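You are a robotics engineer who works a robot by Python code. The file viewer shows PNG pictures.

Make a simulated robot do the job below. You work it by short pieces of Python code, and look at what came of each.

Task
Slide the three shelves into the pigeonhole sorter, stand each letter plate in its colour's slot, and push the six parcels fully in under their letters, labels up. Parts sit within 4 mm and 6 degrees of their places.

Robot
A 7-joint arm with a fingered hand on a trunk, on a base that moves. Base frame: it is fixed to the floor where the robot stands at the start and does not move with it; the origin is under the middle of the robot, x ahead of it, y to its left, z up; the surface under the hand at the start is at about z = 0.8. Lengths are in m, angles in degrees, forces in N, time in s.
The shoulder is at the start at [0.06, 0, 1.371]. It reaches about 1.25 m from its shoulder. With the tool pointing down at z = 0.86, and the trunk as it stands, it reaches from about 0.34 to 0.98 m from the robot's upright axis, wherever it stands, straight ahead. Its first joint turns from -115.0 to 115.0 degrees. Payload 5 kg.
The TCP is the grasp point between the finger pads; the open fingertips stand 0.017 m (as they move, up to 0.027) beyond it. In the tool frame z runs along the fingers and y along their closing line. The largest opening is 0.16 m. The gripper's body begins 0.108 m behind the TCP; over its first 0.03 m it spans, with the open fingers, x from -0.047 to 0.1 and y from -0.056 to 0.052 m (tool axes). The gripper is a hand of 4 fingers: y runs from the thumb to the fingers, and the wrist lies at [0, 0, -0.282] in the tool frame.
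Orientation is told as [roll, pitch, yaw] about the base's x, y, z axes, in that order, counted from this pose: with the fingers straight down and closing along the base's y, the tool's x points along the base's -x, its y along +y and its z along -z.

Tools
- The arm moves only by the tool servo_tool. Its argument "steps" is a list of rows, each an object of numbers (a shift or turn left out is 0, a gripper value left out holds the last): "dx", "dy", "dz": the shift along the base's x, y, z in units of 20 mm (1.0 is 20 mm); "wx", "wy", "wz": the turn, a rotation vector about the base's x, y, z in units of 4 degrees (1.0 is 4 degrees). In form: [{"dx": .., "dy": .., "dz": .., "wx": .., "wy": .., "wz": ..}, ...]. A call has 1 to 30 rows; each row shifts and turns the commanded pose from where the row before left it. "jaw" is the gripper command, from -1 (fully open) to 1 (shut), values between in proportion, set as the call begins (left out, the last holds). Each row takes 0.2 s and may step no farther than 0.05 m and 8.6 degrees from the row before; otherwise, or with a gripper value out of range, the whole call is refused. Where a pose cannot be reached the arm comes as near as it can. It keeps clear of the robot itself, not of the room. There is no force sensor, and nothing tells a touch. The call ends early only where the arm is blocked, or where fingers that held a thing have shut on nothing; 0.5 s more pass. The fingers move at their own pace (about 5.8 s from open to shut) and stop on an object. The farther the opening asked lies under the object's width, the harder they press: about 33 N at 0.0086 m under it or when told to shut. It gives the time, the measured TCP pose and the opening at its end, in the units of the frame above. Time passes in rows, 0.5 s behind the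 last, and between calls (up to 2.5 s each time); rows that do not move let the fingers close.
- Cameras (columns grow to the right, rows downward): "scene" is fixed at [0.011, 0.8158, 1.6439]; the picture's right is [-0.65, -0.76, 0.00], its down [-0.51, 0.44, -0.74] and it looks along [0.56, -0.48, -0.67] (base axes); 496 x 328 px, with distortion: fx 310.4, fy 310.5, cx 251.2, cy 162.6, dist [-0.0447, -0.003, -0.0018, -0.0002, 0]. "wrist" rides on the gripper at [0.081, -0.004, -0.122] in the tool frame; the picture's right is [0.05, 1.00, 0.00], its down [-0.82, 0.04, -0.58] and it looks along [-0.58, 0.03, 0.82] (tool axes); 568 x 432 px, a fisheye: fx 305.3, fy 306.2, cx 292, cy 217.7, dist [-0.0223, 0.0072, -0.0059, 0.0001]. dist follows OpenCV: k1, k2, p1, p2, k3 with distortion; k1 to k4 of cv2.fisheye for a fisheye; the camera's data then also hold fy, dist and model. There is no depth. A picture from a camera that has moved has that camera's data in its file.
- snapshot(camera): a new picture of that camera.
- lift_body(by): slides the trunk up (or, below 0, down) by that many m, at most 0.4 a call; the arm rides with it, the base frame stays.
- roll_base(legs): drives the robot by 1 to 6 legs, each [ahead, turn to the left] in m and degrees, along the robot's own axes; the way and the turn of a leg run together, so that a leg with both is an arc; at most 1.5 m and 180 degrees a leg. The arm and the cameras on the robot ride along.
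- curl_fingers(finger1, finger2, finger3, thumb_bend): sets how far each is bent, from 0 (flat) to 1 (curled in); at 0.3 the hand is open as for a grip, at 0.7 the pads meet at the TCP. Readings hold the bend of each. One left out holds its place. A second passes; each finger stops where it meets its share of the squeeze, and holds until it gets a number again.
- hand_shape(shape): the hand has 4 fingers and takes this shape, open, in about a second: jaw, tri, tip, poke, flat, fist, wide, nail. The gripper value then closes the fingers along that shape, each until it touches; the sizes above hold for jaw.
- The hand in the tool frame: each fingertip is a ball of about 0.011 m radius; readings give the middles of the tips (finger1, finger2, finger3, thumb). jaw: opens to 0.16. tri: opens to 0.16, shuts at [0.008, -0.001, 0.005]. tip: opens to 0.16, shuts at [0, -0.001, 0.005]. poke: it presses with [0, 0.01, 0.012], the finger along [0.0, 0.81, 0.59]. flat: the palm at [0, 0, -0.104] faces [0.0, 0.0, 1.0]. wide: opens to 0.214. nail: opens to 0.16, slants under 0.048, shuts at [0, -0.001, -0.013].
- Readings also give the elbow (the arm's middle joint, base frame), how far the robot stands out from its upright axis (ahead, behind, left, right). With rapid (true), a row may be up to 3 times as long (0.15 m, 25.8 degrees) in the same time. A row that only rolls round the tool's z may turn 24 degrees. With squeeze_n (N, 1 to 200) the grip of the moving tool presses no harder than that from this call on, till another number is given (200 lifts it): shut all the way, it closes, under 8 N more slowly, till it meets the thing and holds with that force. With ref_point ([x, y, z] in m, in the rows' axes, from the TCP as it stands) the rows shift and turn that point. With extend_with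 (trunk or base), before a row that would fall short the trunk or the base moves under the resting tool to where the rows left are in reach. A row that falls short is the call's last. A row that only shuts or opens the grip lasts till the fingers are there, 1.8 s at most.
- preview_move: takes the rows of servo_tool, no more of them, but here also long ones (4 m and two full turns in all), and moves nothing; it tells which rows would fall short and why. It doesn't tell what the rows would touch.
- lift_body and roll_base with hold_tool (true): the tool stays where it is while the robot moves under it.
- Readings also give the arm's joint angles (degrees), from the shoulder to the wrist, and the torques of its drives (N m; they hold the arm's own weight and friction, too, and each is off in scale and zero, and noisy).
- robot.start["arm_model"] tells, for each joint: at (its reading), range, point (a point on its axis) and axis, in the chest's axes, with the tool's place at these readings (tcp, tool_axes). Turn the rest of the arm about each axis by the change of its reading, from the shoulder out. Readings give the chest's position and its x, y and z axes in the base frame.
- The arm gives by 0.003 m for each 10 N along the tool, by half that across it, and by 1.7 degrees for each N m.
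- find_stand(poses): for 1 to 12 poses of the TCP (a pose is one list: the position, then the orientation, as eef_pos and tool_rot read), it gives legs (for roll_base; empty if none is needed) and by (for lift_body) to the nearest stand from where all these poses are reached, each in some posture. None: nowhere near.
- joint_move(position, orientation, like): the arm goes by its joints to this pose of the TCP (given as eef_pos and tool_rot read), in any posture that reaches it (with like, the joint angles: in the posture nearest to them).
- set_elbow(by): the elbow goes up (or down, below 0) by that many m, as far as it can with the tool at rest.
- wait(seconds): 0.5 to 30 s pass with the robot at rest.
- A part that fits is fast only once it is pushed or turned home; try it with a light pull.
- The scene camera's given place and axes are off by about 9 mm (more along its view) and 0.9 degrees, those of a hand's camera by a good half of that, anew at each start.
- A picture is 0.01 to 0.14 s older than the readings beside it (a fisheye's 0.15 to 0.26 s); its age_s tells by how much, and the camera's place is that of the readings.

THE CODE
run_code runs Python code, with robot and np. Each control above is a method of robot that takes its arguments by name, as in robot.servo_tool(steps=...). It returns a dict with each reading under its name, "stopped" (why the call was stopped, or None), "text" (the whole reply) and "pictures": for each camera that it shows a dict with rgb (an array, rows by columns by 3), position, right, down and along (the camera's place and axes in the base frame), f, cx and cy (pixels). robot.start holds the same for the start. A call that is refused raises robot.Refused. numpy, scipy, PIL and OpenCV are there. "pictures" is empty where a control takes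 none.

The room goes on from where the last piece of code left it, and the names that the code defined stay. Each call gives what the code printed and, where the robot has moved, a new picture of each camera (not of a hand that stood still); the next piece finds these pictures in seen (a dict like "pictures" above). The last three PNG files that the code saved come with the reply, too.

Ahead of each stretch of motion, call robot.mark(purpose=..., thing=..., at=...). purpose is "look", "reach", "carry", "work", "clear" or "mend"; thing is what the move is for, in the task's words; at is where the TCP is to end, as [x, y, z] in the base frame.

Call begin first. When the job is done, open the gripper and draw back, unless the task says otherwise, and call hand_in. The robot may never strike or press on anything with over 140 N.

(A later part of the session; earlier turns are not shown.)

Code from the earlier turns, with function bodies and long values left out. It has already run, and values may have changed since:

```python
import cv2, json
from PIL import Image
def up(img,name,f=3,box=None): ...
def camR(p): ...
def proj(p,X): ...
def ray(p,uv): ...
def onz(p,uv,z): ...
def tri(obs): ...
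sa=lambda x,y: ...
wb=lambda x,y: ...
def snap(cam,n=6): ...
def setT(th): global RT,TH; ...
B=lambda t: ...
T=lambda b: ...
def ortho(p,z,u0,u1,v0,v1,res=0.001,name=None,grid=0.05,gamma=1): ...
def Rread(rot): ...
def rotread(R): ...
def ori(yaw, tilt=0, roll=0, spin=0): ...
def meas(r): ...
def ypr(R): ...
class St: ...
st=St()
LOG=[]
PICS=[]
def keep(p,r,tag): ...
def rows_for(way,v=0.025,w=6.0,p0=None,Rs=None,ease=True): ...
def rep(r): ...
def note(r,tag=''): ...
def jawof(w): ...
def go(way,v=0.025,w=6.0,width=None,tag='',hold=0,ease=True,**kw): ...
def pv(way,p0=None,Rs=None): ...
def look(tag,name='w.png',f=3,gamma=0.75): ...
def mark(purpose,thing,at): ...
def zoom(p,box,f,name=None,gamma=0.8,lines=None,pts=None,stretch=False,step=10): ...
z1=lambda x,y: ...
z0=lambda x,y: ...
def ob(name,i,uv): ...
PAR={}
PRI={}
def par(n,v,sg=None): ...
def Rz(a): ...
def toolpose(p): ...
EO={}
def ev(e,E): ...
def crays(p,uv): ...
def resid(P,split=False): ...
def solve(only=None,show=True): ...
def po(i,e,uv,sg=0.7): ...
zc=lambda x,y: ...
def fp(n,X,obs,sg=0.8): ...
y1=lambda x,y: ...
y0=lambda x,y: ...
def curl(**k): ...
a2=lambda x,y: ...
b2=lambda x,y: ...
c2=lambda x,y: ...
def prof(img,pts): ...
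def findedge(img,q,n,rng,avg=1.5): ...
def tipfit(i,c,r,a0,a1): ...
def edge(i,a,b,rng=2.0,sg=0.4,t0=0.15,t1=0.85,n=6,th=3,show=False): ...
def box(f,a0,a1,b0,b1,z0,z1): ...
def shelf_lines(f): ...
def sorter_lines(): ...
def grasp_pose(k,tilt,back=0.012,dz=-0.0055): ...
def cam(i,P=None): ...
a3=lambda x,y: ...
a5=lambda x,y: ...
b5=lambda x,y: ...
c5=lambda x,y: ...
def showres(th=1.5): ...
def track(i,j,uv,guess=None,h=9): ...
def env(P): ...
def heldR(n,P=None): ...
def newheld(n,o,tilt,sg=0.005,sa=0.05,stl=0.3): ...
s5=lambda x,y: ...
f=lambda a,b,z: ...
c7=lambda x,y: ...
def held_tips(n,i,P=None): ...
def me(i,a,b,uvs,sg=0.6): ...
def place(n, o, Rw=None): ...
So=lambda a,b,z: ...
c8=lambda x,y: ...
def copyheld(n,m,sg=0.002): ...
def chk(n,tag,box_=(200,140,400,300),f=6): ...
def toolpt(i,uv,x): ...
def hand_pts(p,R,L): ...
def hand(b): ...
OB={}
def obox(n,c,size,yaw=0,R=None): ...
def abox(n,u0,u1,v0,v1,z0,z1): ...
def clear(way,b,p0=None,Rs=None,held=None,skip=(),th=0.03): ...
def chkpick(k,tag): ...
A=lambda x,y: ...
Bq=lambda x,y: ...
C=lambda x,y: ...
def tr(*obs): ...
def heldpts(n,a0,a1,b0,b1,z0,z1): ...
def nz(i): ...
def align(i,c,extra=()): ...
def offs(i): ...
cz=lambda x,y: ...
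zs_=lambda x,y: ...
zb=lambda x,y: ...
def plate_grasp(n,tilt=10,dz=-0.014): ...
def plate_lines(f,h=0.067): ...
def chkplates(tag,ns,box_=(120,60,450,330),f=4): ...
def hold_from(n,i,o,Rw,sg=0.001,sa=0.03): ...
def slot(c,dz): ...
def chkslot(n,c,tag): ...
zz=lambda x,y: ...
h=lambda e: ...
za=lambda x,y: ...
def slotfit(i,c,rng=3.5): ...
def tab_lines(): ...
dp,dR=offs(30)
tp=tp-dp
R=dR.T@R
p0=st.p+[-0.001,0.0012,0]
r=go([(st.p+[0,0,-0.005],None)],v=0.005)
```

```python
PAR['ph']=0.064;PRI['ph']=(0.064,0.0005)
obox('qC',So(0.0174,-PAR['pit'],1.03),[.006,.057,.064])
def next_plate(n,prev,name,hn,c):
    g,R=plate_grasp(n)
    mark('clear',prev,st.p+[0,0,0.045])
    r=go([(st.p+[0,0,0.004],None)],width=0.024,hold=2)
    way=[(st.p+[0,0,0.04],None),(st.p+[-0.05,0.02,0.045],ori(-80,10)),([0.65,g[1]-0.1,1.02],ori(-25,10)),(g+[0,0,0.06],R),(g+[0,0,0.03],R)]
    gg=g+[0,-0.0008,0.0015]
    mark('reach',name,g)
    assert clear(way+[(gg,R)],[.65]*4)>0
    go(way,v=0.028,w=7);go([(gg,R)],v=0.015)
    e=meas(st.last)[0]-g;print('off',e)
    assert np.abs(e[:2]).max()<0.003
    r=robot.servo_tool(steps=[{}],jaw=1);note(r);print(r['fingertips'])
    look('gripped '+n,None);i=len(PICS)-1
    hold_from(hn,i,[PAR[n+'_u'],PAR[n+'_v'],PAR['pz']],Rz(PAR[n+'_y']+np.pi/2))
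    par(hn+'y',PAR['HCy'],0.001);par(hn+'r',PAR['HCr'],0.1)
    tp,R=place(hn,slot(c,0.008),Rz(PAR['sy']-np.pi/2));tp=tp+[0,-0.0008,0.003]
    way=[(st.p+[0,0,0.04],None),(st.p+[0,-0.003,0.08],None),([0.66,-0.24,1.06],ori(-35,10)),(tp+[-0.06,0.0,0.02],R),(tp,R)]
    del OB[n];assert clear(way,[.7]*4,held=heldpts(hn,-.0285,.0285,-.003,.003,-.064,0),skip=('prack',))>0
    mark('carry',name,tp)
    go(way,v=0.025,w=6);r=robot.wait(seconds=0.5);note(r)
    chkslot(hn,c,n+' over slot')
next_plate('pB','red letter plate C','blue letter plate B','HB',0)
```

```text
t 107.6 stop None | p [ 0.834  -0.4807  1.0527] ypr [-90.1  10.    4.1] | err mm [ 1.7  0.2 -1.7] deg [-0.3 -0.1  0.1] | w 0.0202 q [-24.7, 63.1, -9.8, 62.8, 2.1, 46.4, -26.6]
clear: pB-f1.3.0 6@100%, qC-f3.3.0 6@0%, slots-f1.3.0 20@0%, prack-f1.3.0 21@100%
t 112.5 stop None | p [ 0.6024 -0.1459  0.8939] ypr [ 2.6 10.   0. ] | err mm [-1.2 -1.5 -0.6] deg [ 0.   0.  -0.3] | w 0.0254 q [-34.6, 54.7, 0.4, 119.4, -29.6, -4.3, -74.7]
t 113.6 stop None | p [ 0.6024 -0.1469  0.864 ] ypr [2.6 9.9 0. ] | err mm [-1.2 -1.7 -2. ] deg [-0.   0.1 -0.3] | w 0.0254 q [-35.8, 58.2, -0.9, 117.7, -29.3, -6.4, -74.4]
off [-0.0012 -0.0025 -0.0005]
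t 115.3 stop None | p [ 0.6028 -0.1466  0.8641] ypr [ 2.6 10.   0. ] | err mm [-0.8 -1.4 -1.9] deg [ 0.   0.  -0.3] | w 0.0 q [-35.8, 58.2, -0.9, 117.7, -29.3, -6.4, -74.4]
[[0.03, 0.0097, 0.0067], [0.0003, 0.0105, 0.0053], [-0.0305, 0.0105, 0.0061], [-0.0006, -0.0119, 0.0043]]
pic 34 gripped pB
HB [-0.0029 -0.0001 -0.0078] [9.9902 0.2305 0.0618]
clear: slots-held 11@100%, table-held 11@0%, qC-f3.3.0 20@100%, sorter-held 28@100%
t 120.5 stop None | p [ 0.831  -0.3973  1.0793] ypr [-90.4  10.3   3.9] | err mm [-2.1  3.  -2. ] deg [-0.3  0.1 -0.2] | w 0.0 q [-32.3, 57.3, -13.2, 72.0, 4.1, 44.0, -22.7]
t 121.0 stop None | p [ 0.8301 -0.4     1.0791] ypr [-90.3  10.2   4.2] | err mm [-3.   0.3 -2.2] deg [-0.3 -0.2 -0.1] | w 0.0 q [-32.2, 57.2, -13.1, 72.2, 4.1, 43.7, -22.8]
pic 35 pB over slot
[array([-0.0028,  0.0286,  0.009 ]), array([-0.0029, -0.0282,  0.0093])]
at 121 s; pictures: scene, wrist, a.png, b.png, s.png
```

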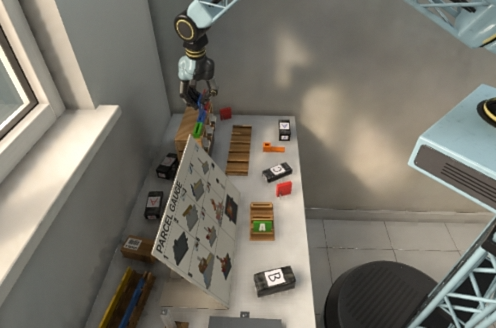

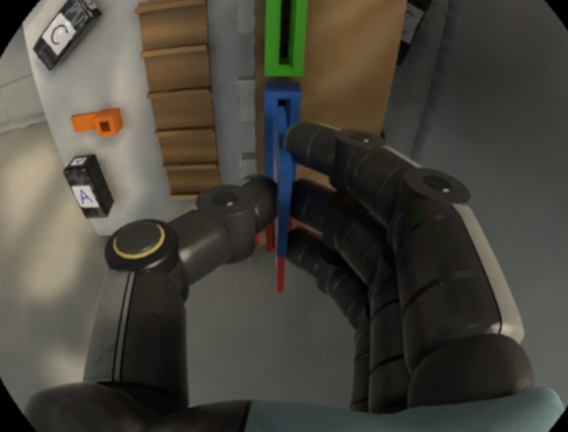

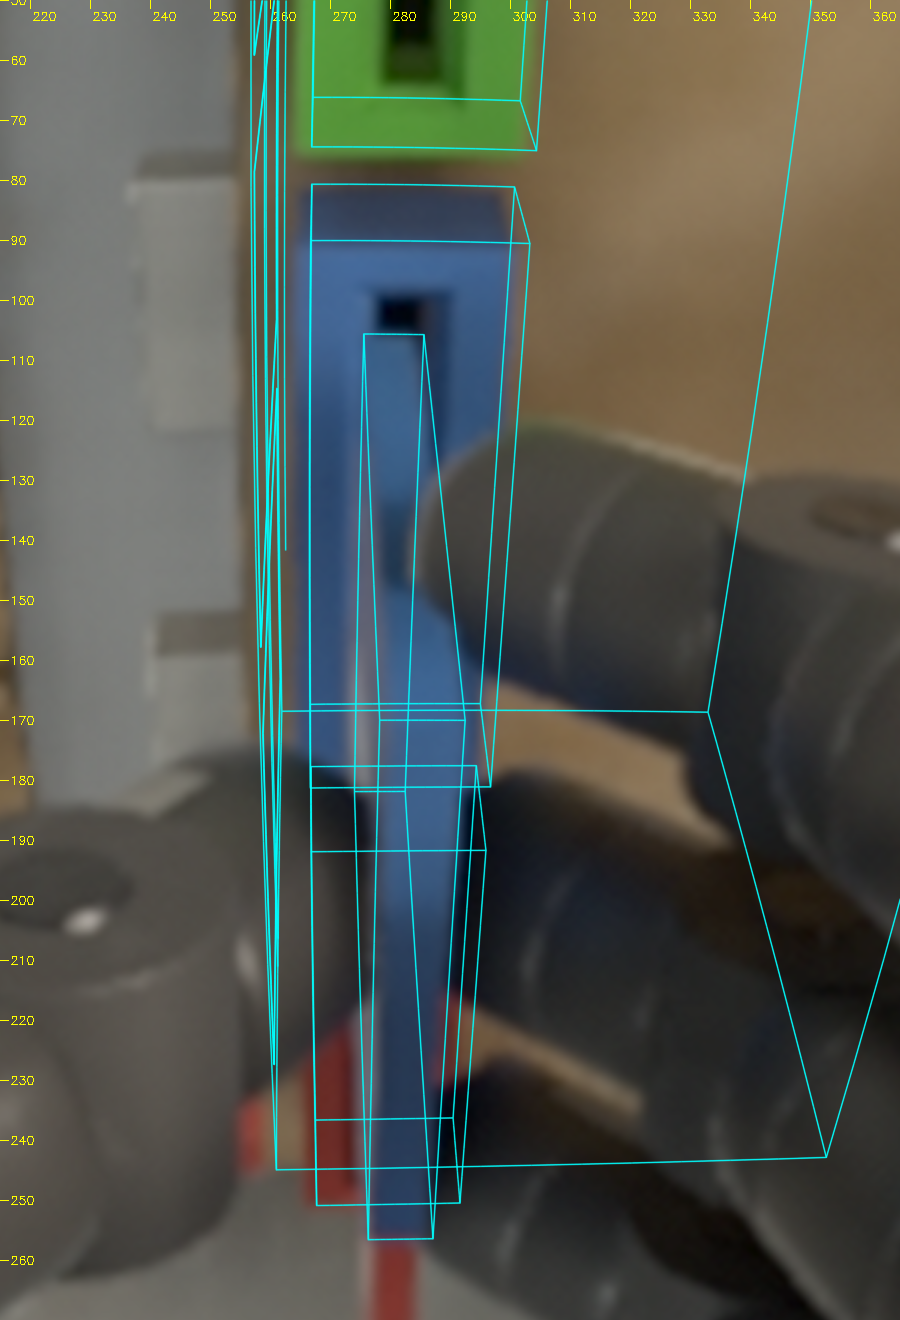

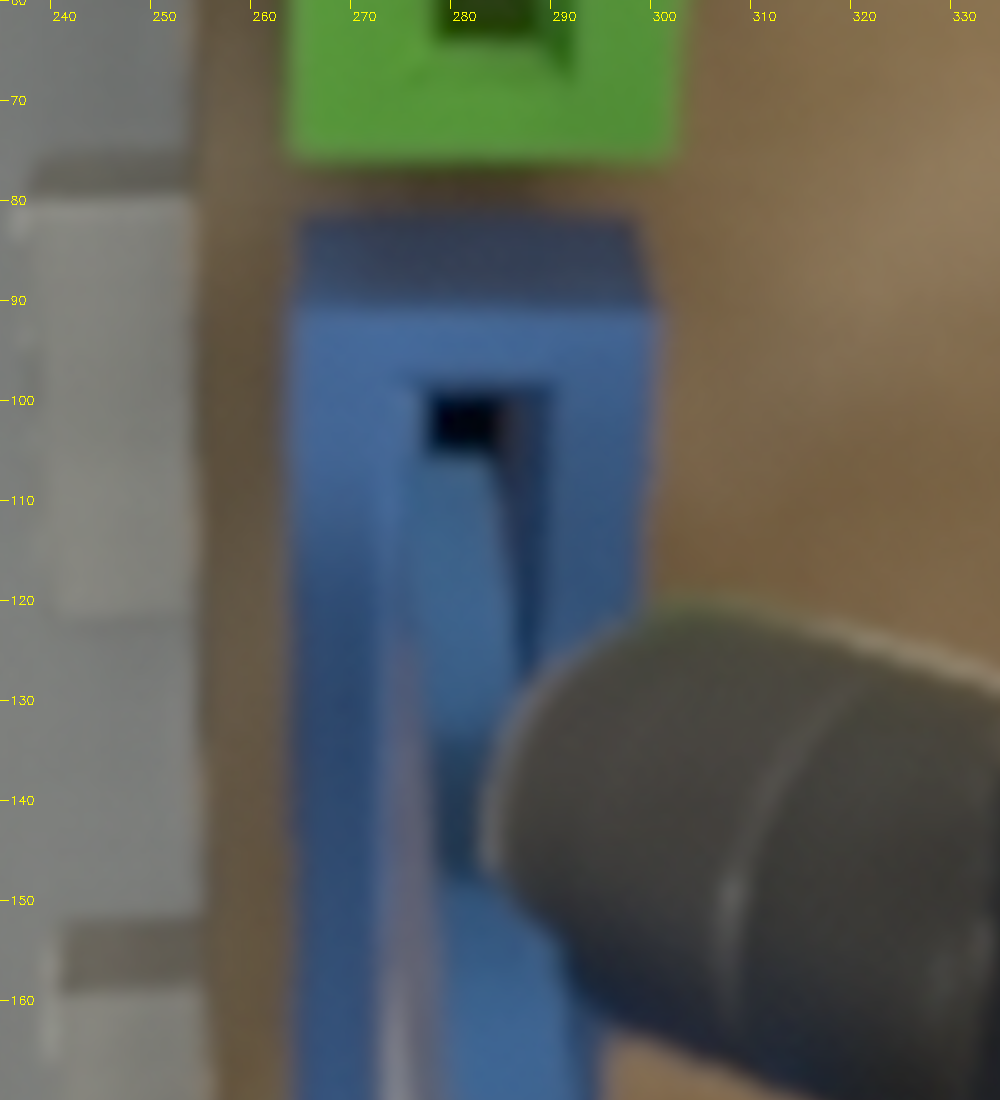

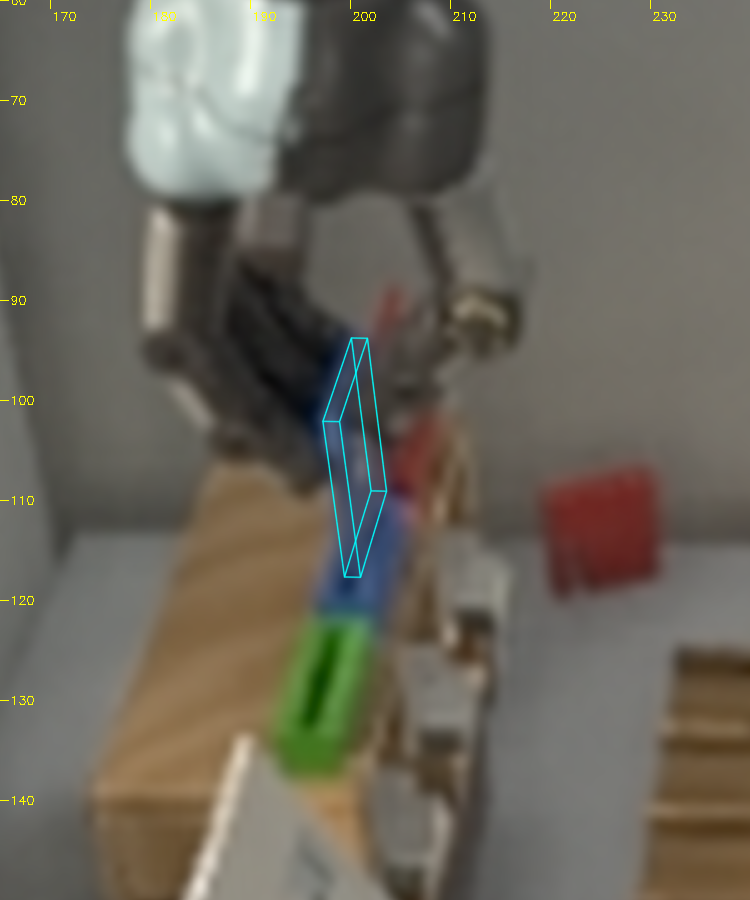

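```python
p0=st.p+[0.0015,-0.0006,0]
mark('work','blue letter plate B',p0+[0,0,-0.031])
r=go([(p0+[0,0,-0.004],None),(p0+[0,0,-0.016],None)],v=0.005)
if meas(r)[0][2]-st.p[2]<0.0005: r=go([(p0+[0,0,-0.031],None)],v=0.005)
print(r['fingertips'],r['joint torques'],LOG[-2][1]['joint torques'])
look('B pressed',None);zoom(cam(-1),(215,0,365,270),4,'a.png',0.7);print(cam(-1)['tp'])
```

```text
t 122.5 stop None | p [ 0.8325 -0.4002  1.0614] ypr [-90.3  10.2   4.2] | err mm [-2.1  0.7 -3.9] deg [-0.3 -0.2 -0.1] | w 0.0 q [-31.9, 58.8, -12.8, 71.2, 4.2, 43.1, -22.7]
t 123.5 stop None | p [ 0.8356 -0.4009  1.0532] ypr [-90.2  10.3   4.3] | err mm [ 1.  -0.1  2.9] deg [-0.4 -0.3 -0. ] | w 0.0 q [-31.8, 59.7, -12.7, 70.7, 4.1, 42.6, -22.6]
[[0.0298, 0.0094, 0.0061], [0.0003, 0.0105, 0.0053], [-0.0305, 0.0105, 0.0061], [-0.0006, -0.0119, 0.0043]] [2.02, -51.67, -4.38, -12.83, -0.49, -0.93, 0.37] [0.47, -62.6, -3.92, -14.7, -0.49, -0.71, 0.27]
pic 36 B pressed
[ 0.8342 -0.4006  1.0535]
at 124 s; pictures: scene, wrist, a.png
```

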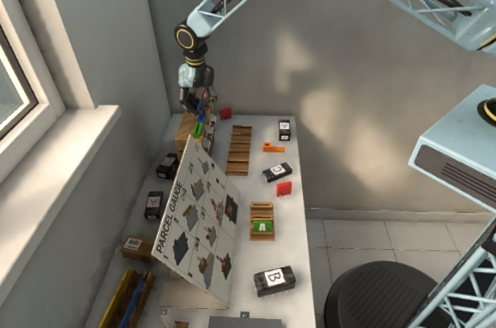

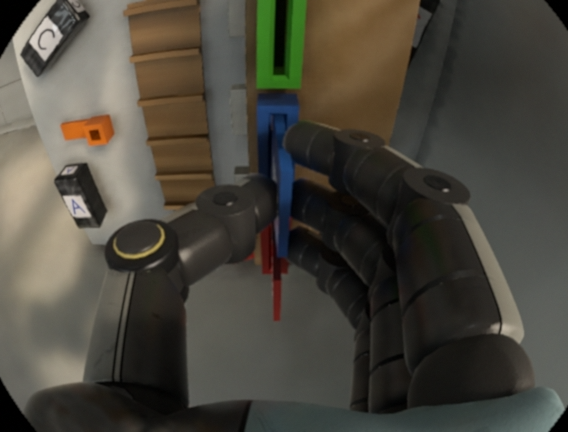

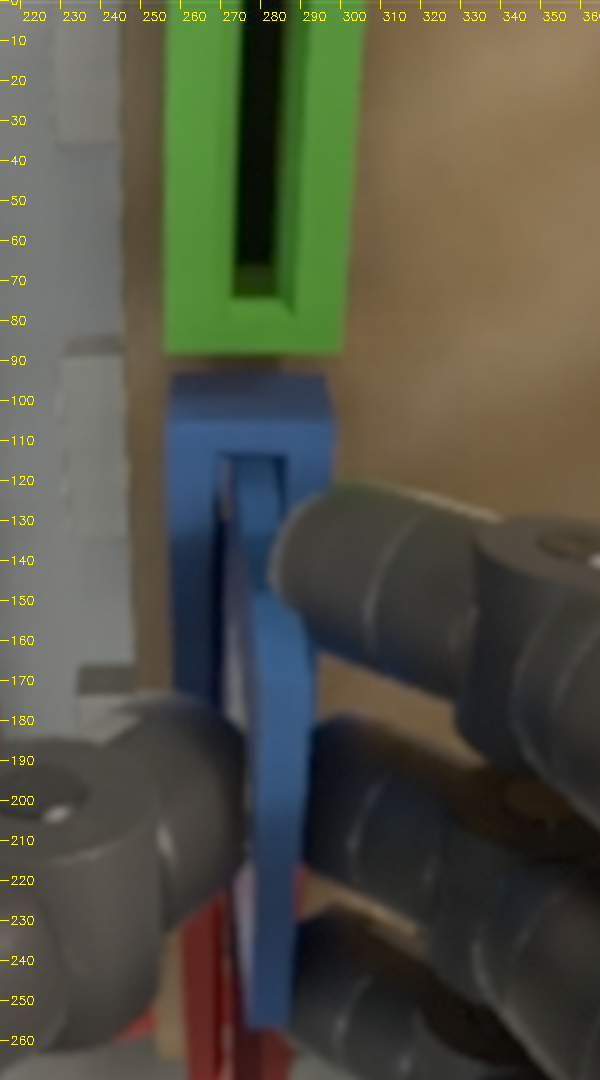

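```python
obox('qB',So(0.0174,0,1.03),[.006,.057,.064])
next_plate('pA','blue letter plate B','green letter plate A','HA',1)
```

```text
t 124.6 stop None | p [ 0.8335 -0.4027  1.0495] ypr [-90.2  10.3   4.3] | err mm [-1.1 -1.8 -4.8] deg [-0.4 -0.3 -0. ] | w 0.0194 q [-31.8, 59.8, -12.7, 70.8, 4.1, 42.5, -22.5]
clear: pA-f1.3.0 5@100%, qB-th.3.0 7@0%, qC-f3.3.0 18@0%, slots-f1.3.0 21@0%, prack-f1.3.0 21@100%
t 129.6 stop None | p [ 0.6002 -0.0348  0.8915] ypr [ 2.1 10.  -0.1] | err mm [ 0.7  0.5 -3. ] deg [-0.1 -0.   0. ] | w 0.0243 q [-50.6, 54.6, -3.6, 121.0, -26.5, -6.3, -63.2]
t 130.6 stop None | p [ 0.603  -0.0362  0.8622] ypr [ 1.9 10.  -0.1] | err mm [ 3.5  0.  -3.8] deg [-0.1 -0.  -0.2] | w 0.0243 q [-51.3, 58.1, -4.5, 119.2, -26.1, -8.1, -63.0]
off [ 0.0035 -0.0008 -0.0023]
Traceback (most recent call last):
  File "code61", line 3, in <module>
    next_plate('pA','blue letter plate B','green letter plate A','HA',1)
    ~~~~~~~~~~^^^^^^^^^^^^^^^^^^^^^^^^^^^^^^^^^^^^^^^^^^^^^^^^^^^^^^^^^^
  File "code59", line 14, in next_plate
    assert np.abs(e[:2]).max()<0.003
           ^^^^^^^^^^^^^^^^^^^^^^^^^
AssertionError
at 131 s; pictures: scene, wrist
```

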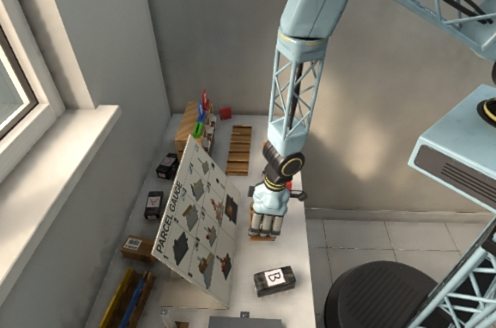

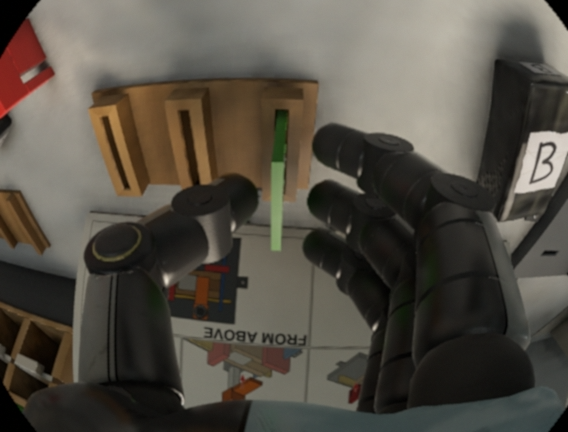

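```python
look('at plate A',None)
n,hn,c,name='pA','HA',1,'green letter plate A'
r=go([(st.p+[-0.003,-0.0015,0.001],None)],width=0,hold=5);print(r['fingertips'])
look('gripped '+n,None);i=len(PICS)-1
hold_from(hn,i,[PAR[n+'_u'],PAR[n+'_v'],PAR['pz']],Rz(PAR[n+'_y']+np.pi/2))
par(hn+'y',PAR['HCy'],0.001);par(hn+'r',PAR['HCr'],0.1)
tp,R=place(hn,slot(c,0.008),Rz(PAR['sy']-np.pi/2));tp=tp+[0,-0.0008,0.003]
way=[(st.p+[0,0,0.04],None),(st.p+[0,-0.01,0.07],None),([0.65,-0.22,1.04],ori(-35,10)),(tp+[-0.07,0.0,0.02],R),(tp,R)]
del OB[n];assert clear(way,[.7]*4,held=heldpts(hn,-.0285,.0285,-.003,.003,-.064,0),skip=('prack',),th=0.07)>0 and r['grip_width']<0.004
mark('carry',name,tp)
go(way,v=0.025,w=6);r=robot.wait(seconds=0.6);note(r)
chkslot(hn,c,n+' over slot')
```

```text
pic 37 at plate A
t 132.3 stop None | p [ 0.5976 -0.0382  0.864 ] ypr [ 2.1  9.9 -0.2] | err mm [ 1.1 -0.6 -3. ] deg [-0.2  0.1  0. ] | w 0.0007 q [-50.7, 57.9, -4.0, 119.9, -22.8, -8.4, -66.9]
[[0.0297, 0.0097, 0.0063], [-0.0004, 0.0098, 0.0059], [-0.0301, 0.0083, 0.0062], [-0.0013, -0.0131, 0.004]]
pic 38 gripped pA
HA [-0.0045  0.0013 -0.0082] [ 9.9138 -0.0373  0.1756]
clear: slots-held 11@100%, table-held 13@0%, qB-f3.3.0 20@100%, sorter-held 28@100%, board-held 58@0%
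t 138.0 stop None | p [ 0.8352 -0.3185  1.0773] ypr [-89.7  10.    4. ] | err mm [ 2.1  0.2 -3.3] deg [-0.1  0.   0.2] | w 0.0007 q [-38.6, 55.2, -14.1, 76.9, 4.5, 42.1, -18.5]
t 138.6 stop None | p [ 0.8348 -0.3182  1.077 ] ypr [-90.2  10.    4.1] | err mm [ 1.7  0.5 -3.6] deg [-0.1 -0.1 -0.2] | w 0.0004 q [-38.7, 55.1, -14.2, 77.1, 4.6, 42.0, -18.1]
pic 39 pA over slot
[array([0.0019, 0.0277, 0.0085]), array([ 0.0018, -0.0291,  0.0086])]
at 139 s; pictures: scene, wrist, a.png, b.png, s.png
```

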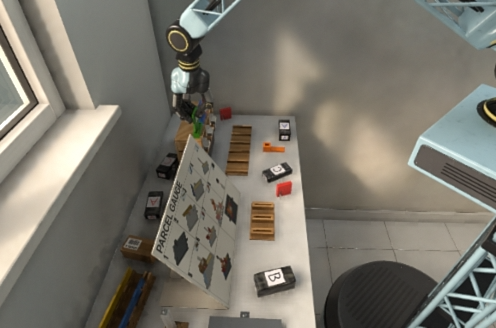

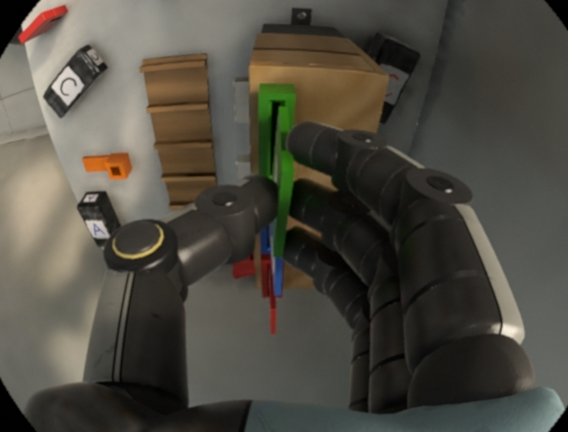

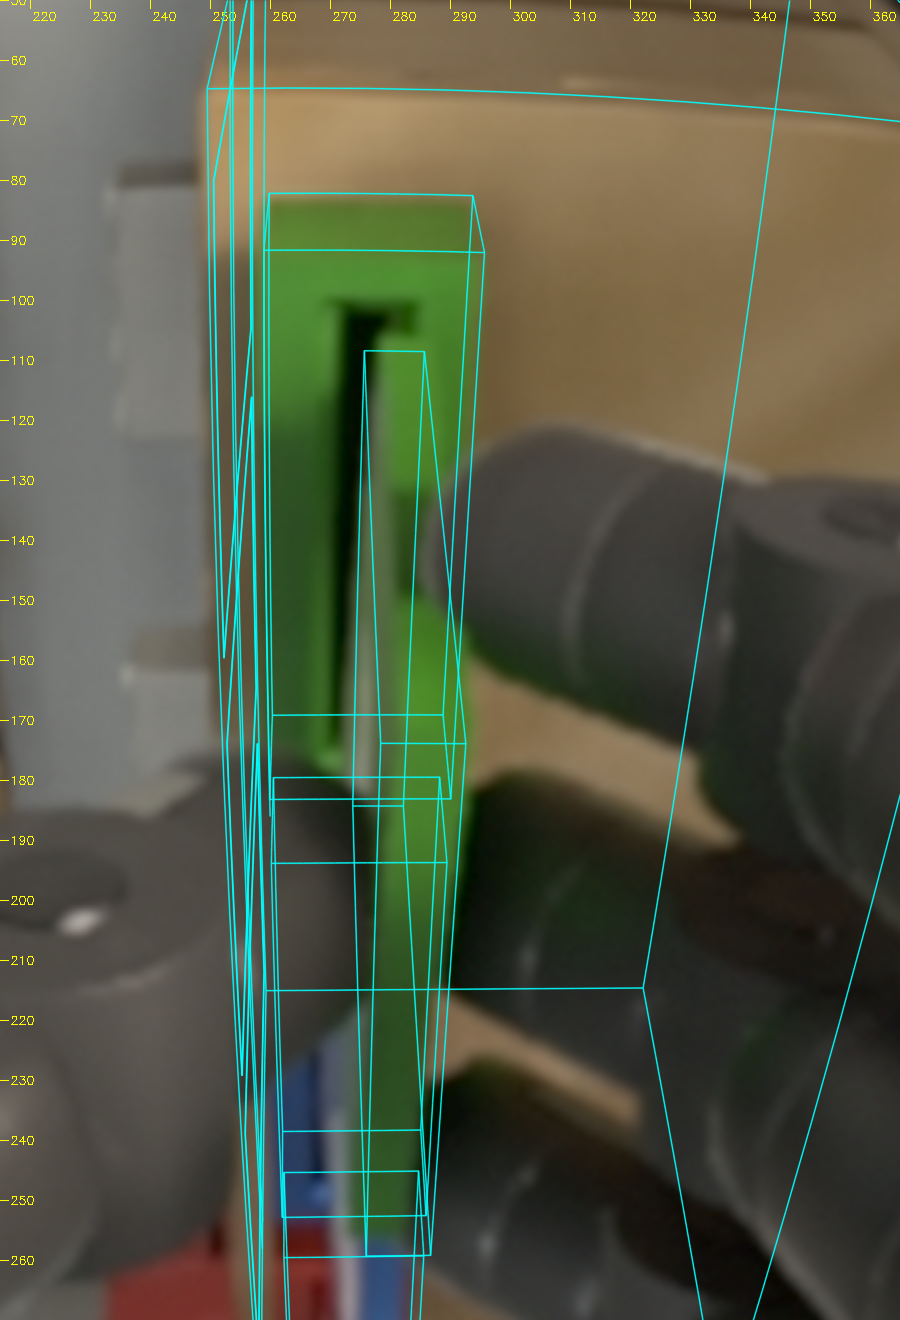

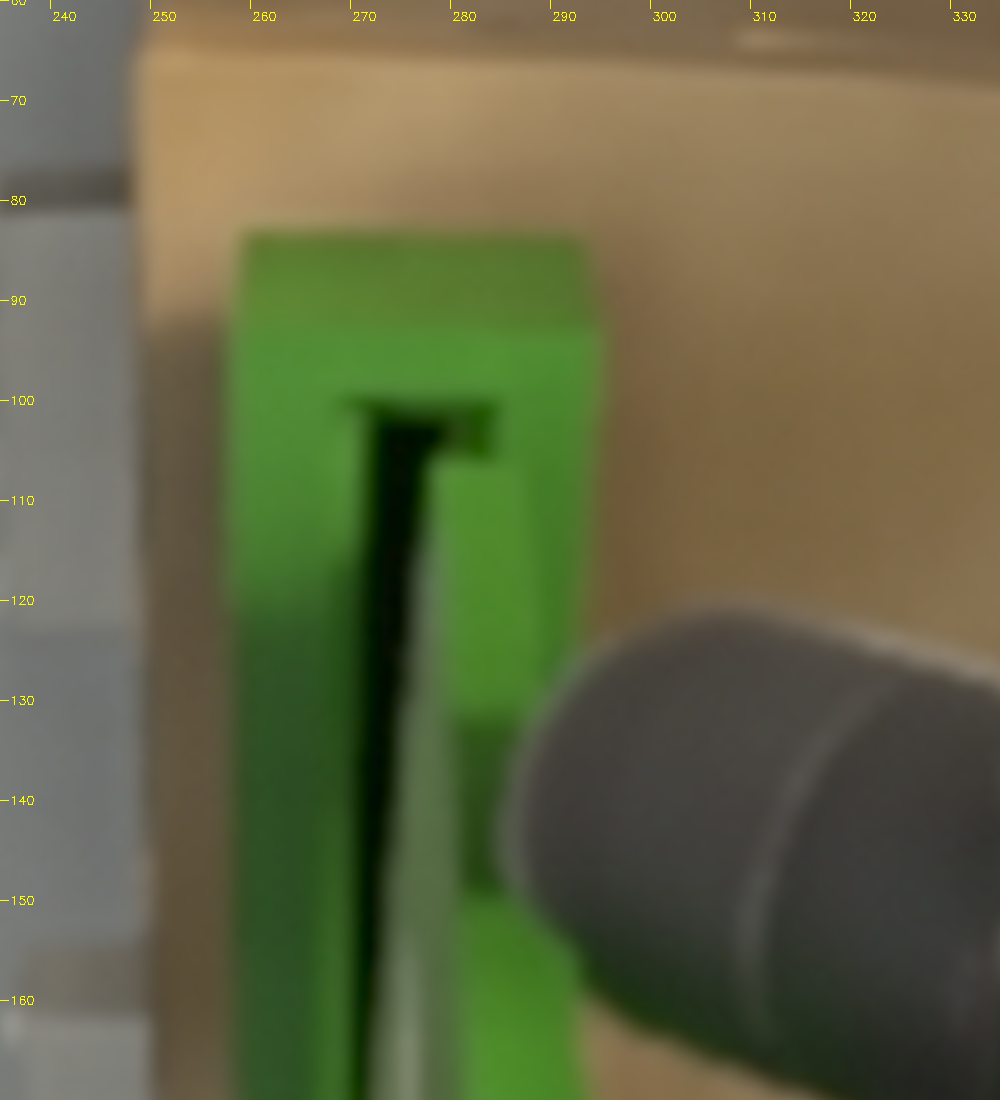

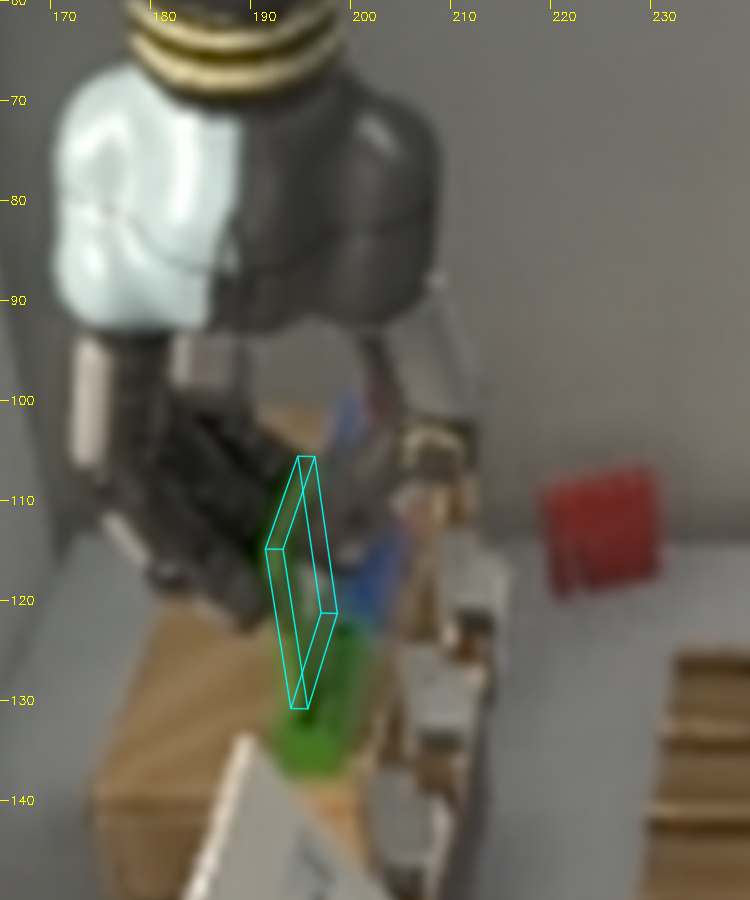

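```python
p0=st.p+[-0.0032,-0.0009,0];R=Rz(np.radians(2.7))@st.R
mark('work','green letter plate A',p0+[0,0,-0.031])
r=go([(p0+[0,0,-0.003],R),(p0+[0,0,-0.016],None)],v=0.004,w=2)
if meas(r)[0][2]-st.p[2]<-0.001: r=go([(p0+[0,0,-0.0305],None)],v=0.005)
print(r['fingertips'],r['joint torques'],LOG[-2][1]['joint torques'])
look('A pressed',None);zoom(cam(-1),(215,0,365,270),4,'a.png',0.7);print(cam(-1)['tp'])
S7=snap('scene',10);zoom(S7,(125,140,195,230),13,'s.png',0.6)
zoom(PICS[39],(340,0,480,160),7,'b.png',0.5);
```

```text
t 140.0 stop None | p [ 0.8316 -0.3181  1.0626] ypr [-87.5  10.1   4.1] | err mm [ 1.7  1.5 -2. ] deg [-0.2 -0.1 -0.2] | w 0.0004 q [-37.9, 55.8, -13.1, 78.0, 3.9, 39.8, -20.5]
t 140.9 stop None | p [ 0.8322 -0.3197  1.0528] ypr [-87.4  10.    4.4] | err mm [ 2.3 -0.   2.7] deg [-0.1 -0.4 -0.2] | w 0.0005 q [-37.7, 56.5, -12.9, 77.9, 4.0, 39.0, -20.5]
[[0.0305, 0.0099, 0.0064], [-0.0004, 0.0098, 0.0059], [-0.0298, 0.0081, 0.0056], [-0.0002, -0.0112, 0.0035]] [1.47, -44.98, -2.27, -6.94, -0.18, 0.16, 0.28] [0.7, -58.64, -3.42, -13.12, -0.3, -0.22, 0.32]
pic 40 A pressed
[ 0.8315 -0.3196  1.0532]
at 141 s; pictures: scene, wrist, a.png, s.png, b.png
```

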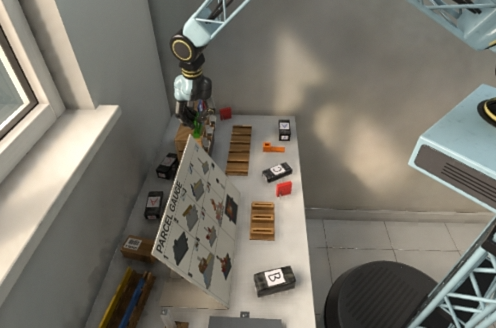

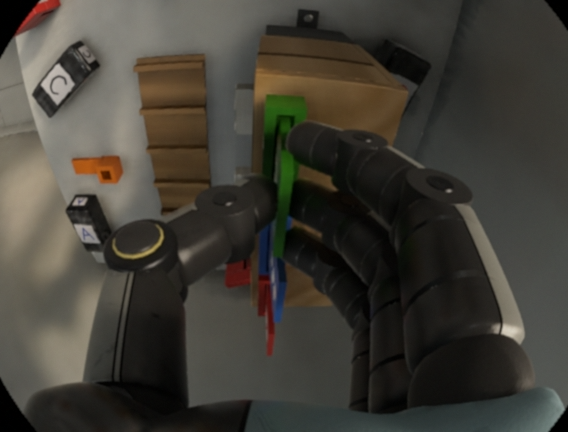

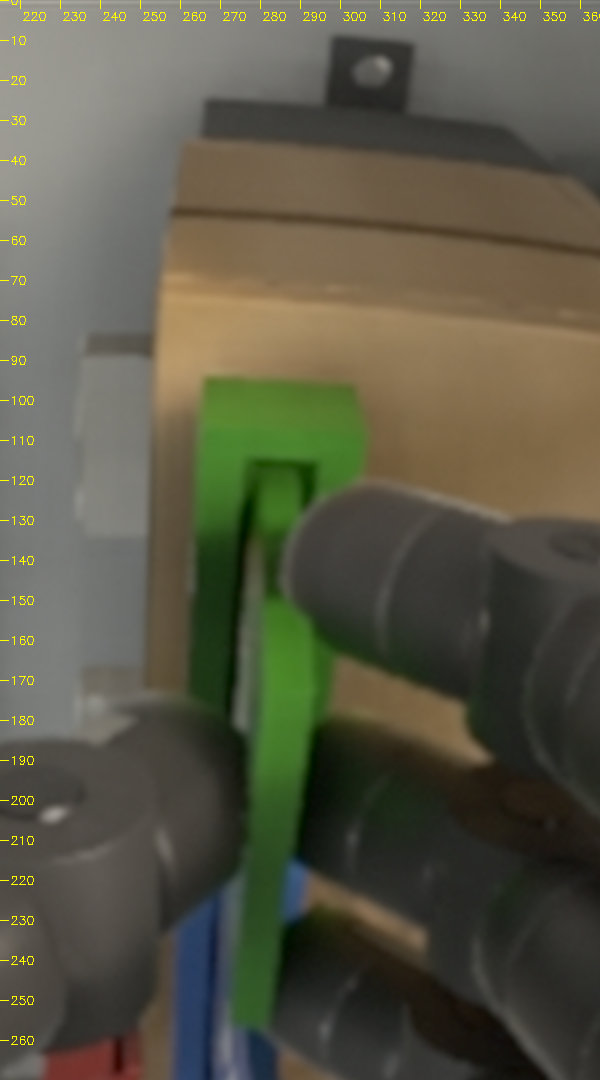

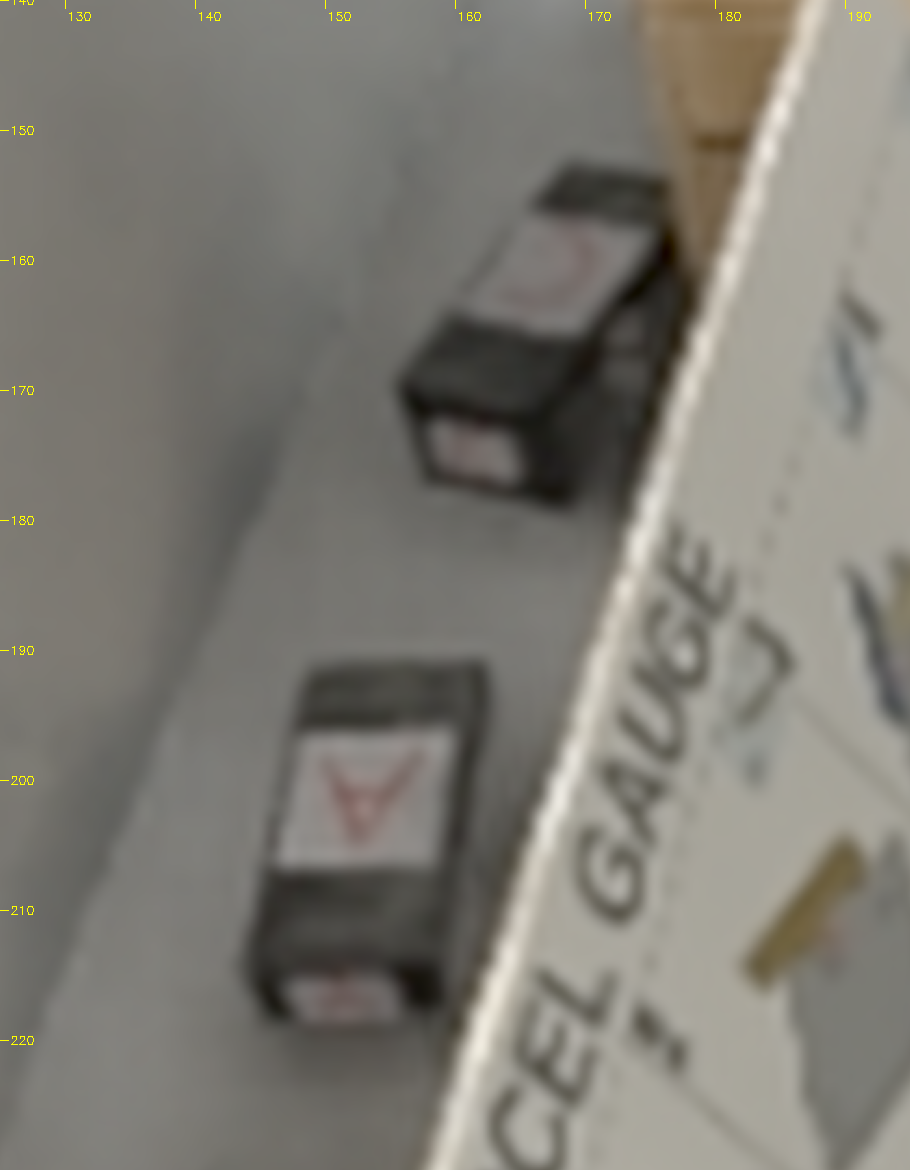

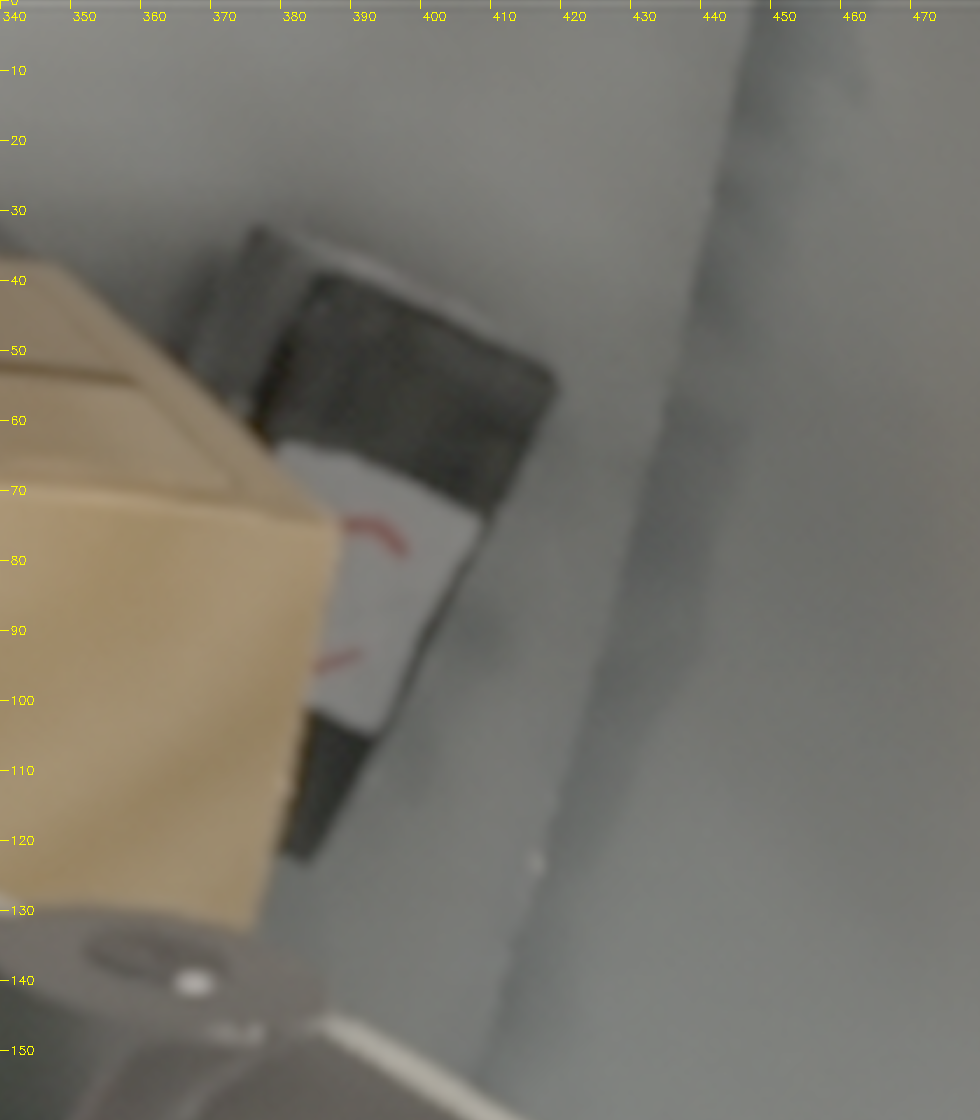

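```python
ZT=0.801
def parcel(n,u,v,yaw,h,l=0.052,w=0.024):
    par(n+'_u',u);par(n+'_v',v);par(n+'_y',np.radians(yaw),0.5);par(n+'_l',l,0.005);par(n+'_w',w,0.004);par(n+'_h',h,0.01)
def pc(n,a,b,z): return "Ob('%s',%g*%s_l,%g*%s_w,0.801+%g*%s_h)"%(n,a,n,b,n,z,n)
def parcel_lines(n):
    E=env(PAR);return box(lambda a,b,z:ev(pc(n,a,b,z),E),-1,1,-1,1,0,1)
# yaw: heading from the labelled end toward the other end
parcel('C2',0.975,-0.30,-105,0.043);parcel('A2',0.972,-0.115,-83,0.028);parcel('B2',0.875,-0.615,5,0.028);parcel('C1',0.548,-0.324,-147,0.027);parcel('A1',0.507,-0.575,-90,0.043);parcel('B1',0.555,0.135,15,0.043)
def sheet(n,ids,name,size=420,gamma=0.6,cols=3):
    L=parcel_lines(n);ims=[];info={}
    for k,i in enumerate(ids):
        q=cam(S7 if i=='S' else i);uv=proj(q,B(np.array(L).reshape(-1,3)));c=(uv.max(0)+uv.min(0))/2;ext=(uv.max(0)-uv.min(0)).max()*1.45
        f=max(int(size/ext),1);w=size//f+1;x0,y0=int(c[0]-w/2),int(c[1]-w/2)
        im=zoom(q,(x0,y0,x0+w,y0+w),f,None,gamma,lines=L)[:size,:size].copy();cv2.putText(im,'%s %s'%(n,i),(size-90,size-10),0,.6,(255,0,255),2);ims.append(im);info[i]=(x0-(k%cols)*size/f,y0-(k//cols)*size/f,f)
    while len(ims)%cols: ims.append(ims[0]*0)
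    Image.fromarray(np.vstack([np.hstack(ims[j:j+cols]) for j in range(0,len(ims),cols)])).save(name);SH[n]=info
SH={}
def sp(n,i,abz,xy,sg=1.0):
    x0,y0,f=SH[n][i];po(i,pc(n,*abz),(x0+xy[0]/f,y0+xy[1]/f),sg)
sheet('C2',['S',39,40,0],'a.png',600,cols=2);sheet('A2',['S',8,11,13],'b.png',600,cols=2);sheet('B2',[27,22,20,6],'c.png',600,cols=2)
for uv in[(447,2),(435,60),(409,150)]: print('back',T(onz(cam(39),uv,ZT)))
for i,uv in[(27,(131,158)),(27,(205,164)),(27,(60,90)),(31,(80,207)),(31,(190,207)),(2,(200,301)),(2,(295,309))]: print('wall',i,T(onz(cam(i),uv,ZT)))
```

```text
back [ 1.0539 -0.211   0.801 ]
back [ 1.0544 -0.2996  0.801 ]
back [ 1.0526 -0.4542  0.801 ]
wall 27 [ 1.0526 -0.74    0.801 ]
wall 27 [ 1.0554 -0.6108  0.801 ]
wall 27 [ 0.8768 -0.775   0.801 ]
wall 31 [ 0.4552 -0.7328  0.801 ]
wall 31 [ 0.6902 -0.7377  0.801 ]
wall 2 [ 0.53   -0.7378  0.801 ]
wall 2 [ 0.7153 -0.7455  0.801 ]
at 141 s; pictures: a.png, b.png, c.png
```

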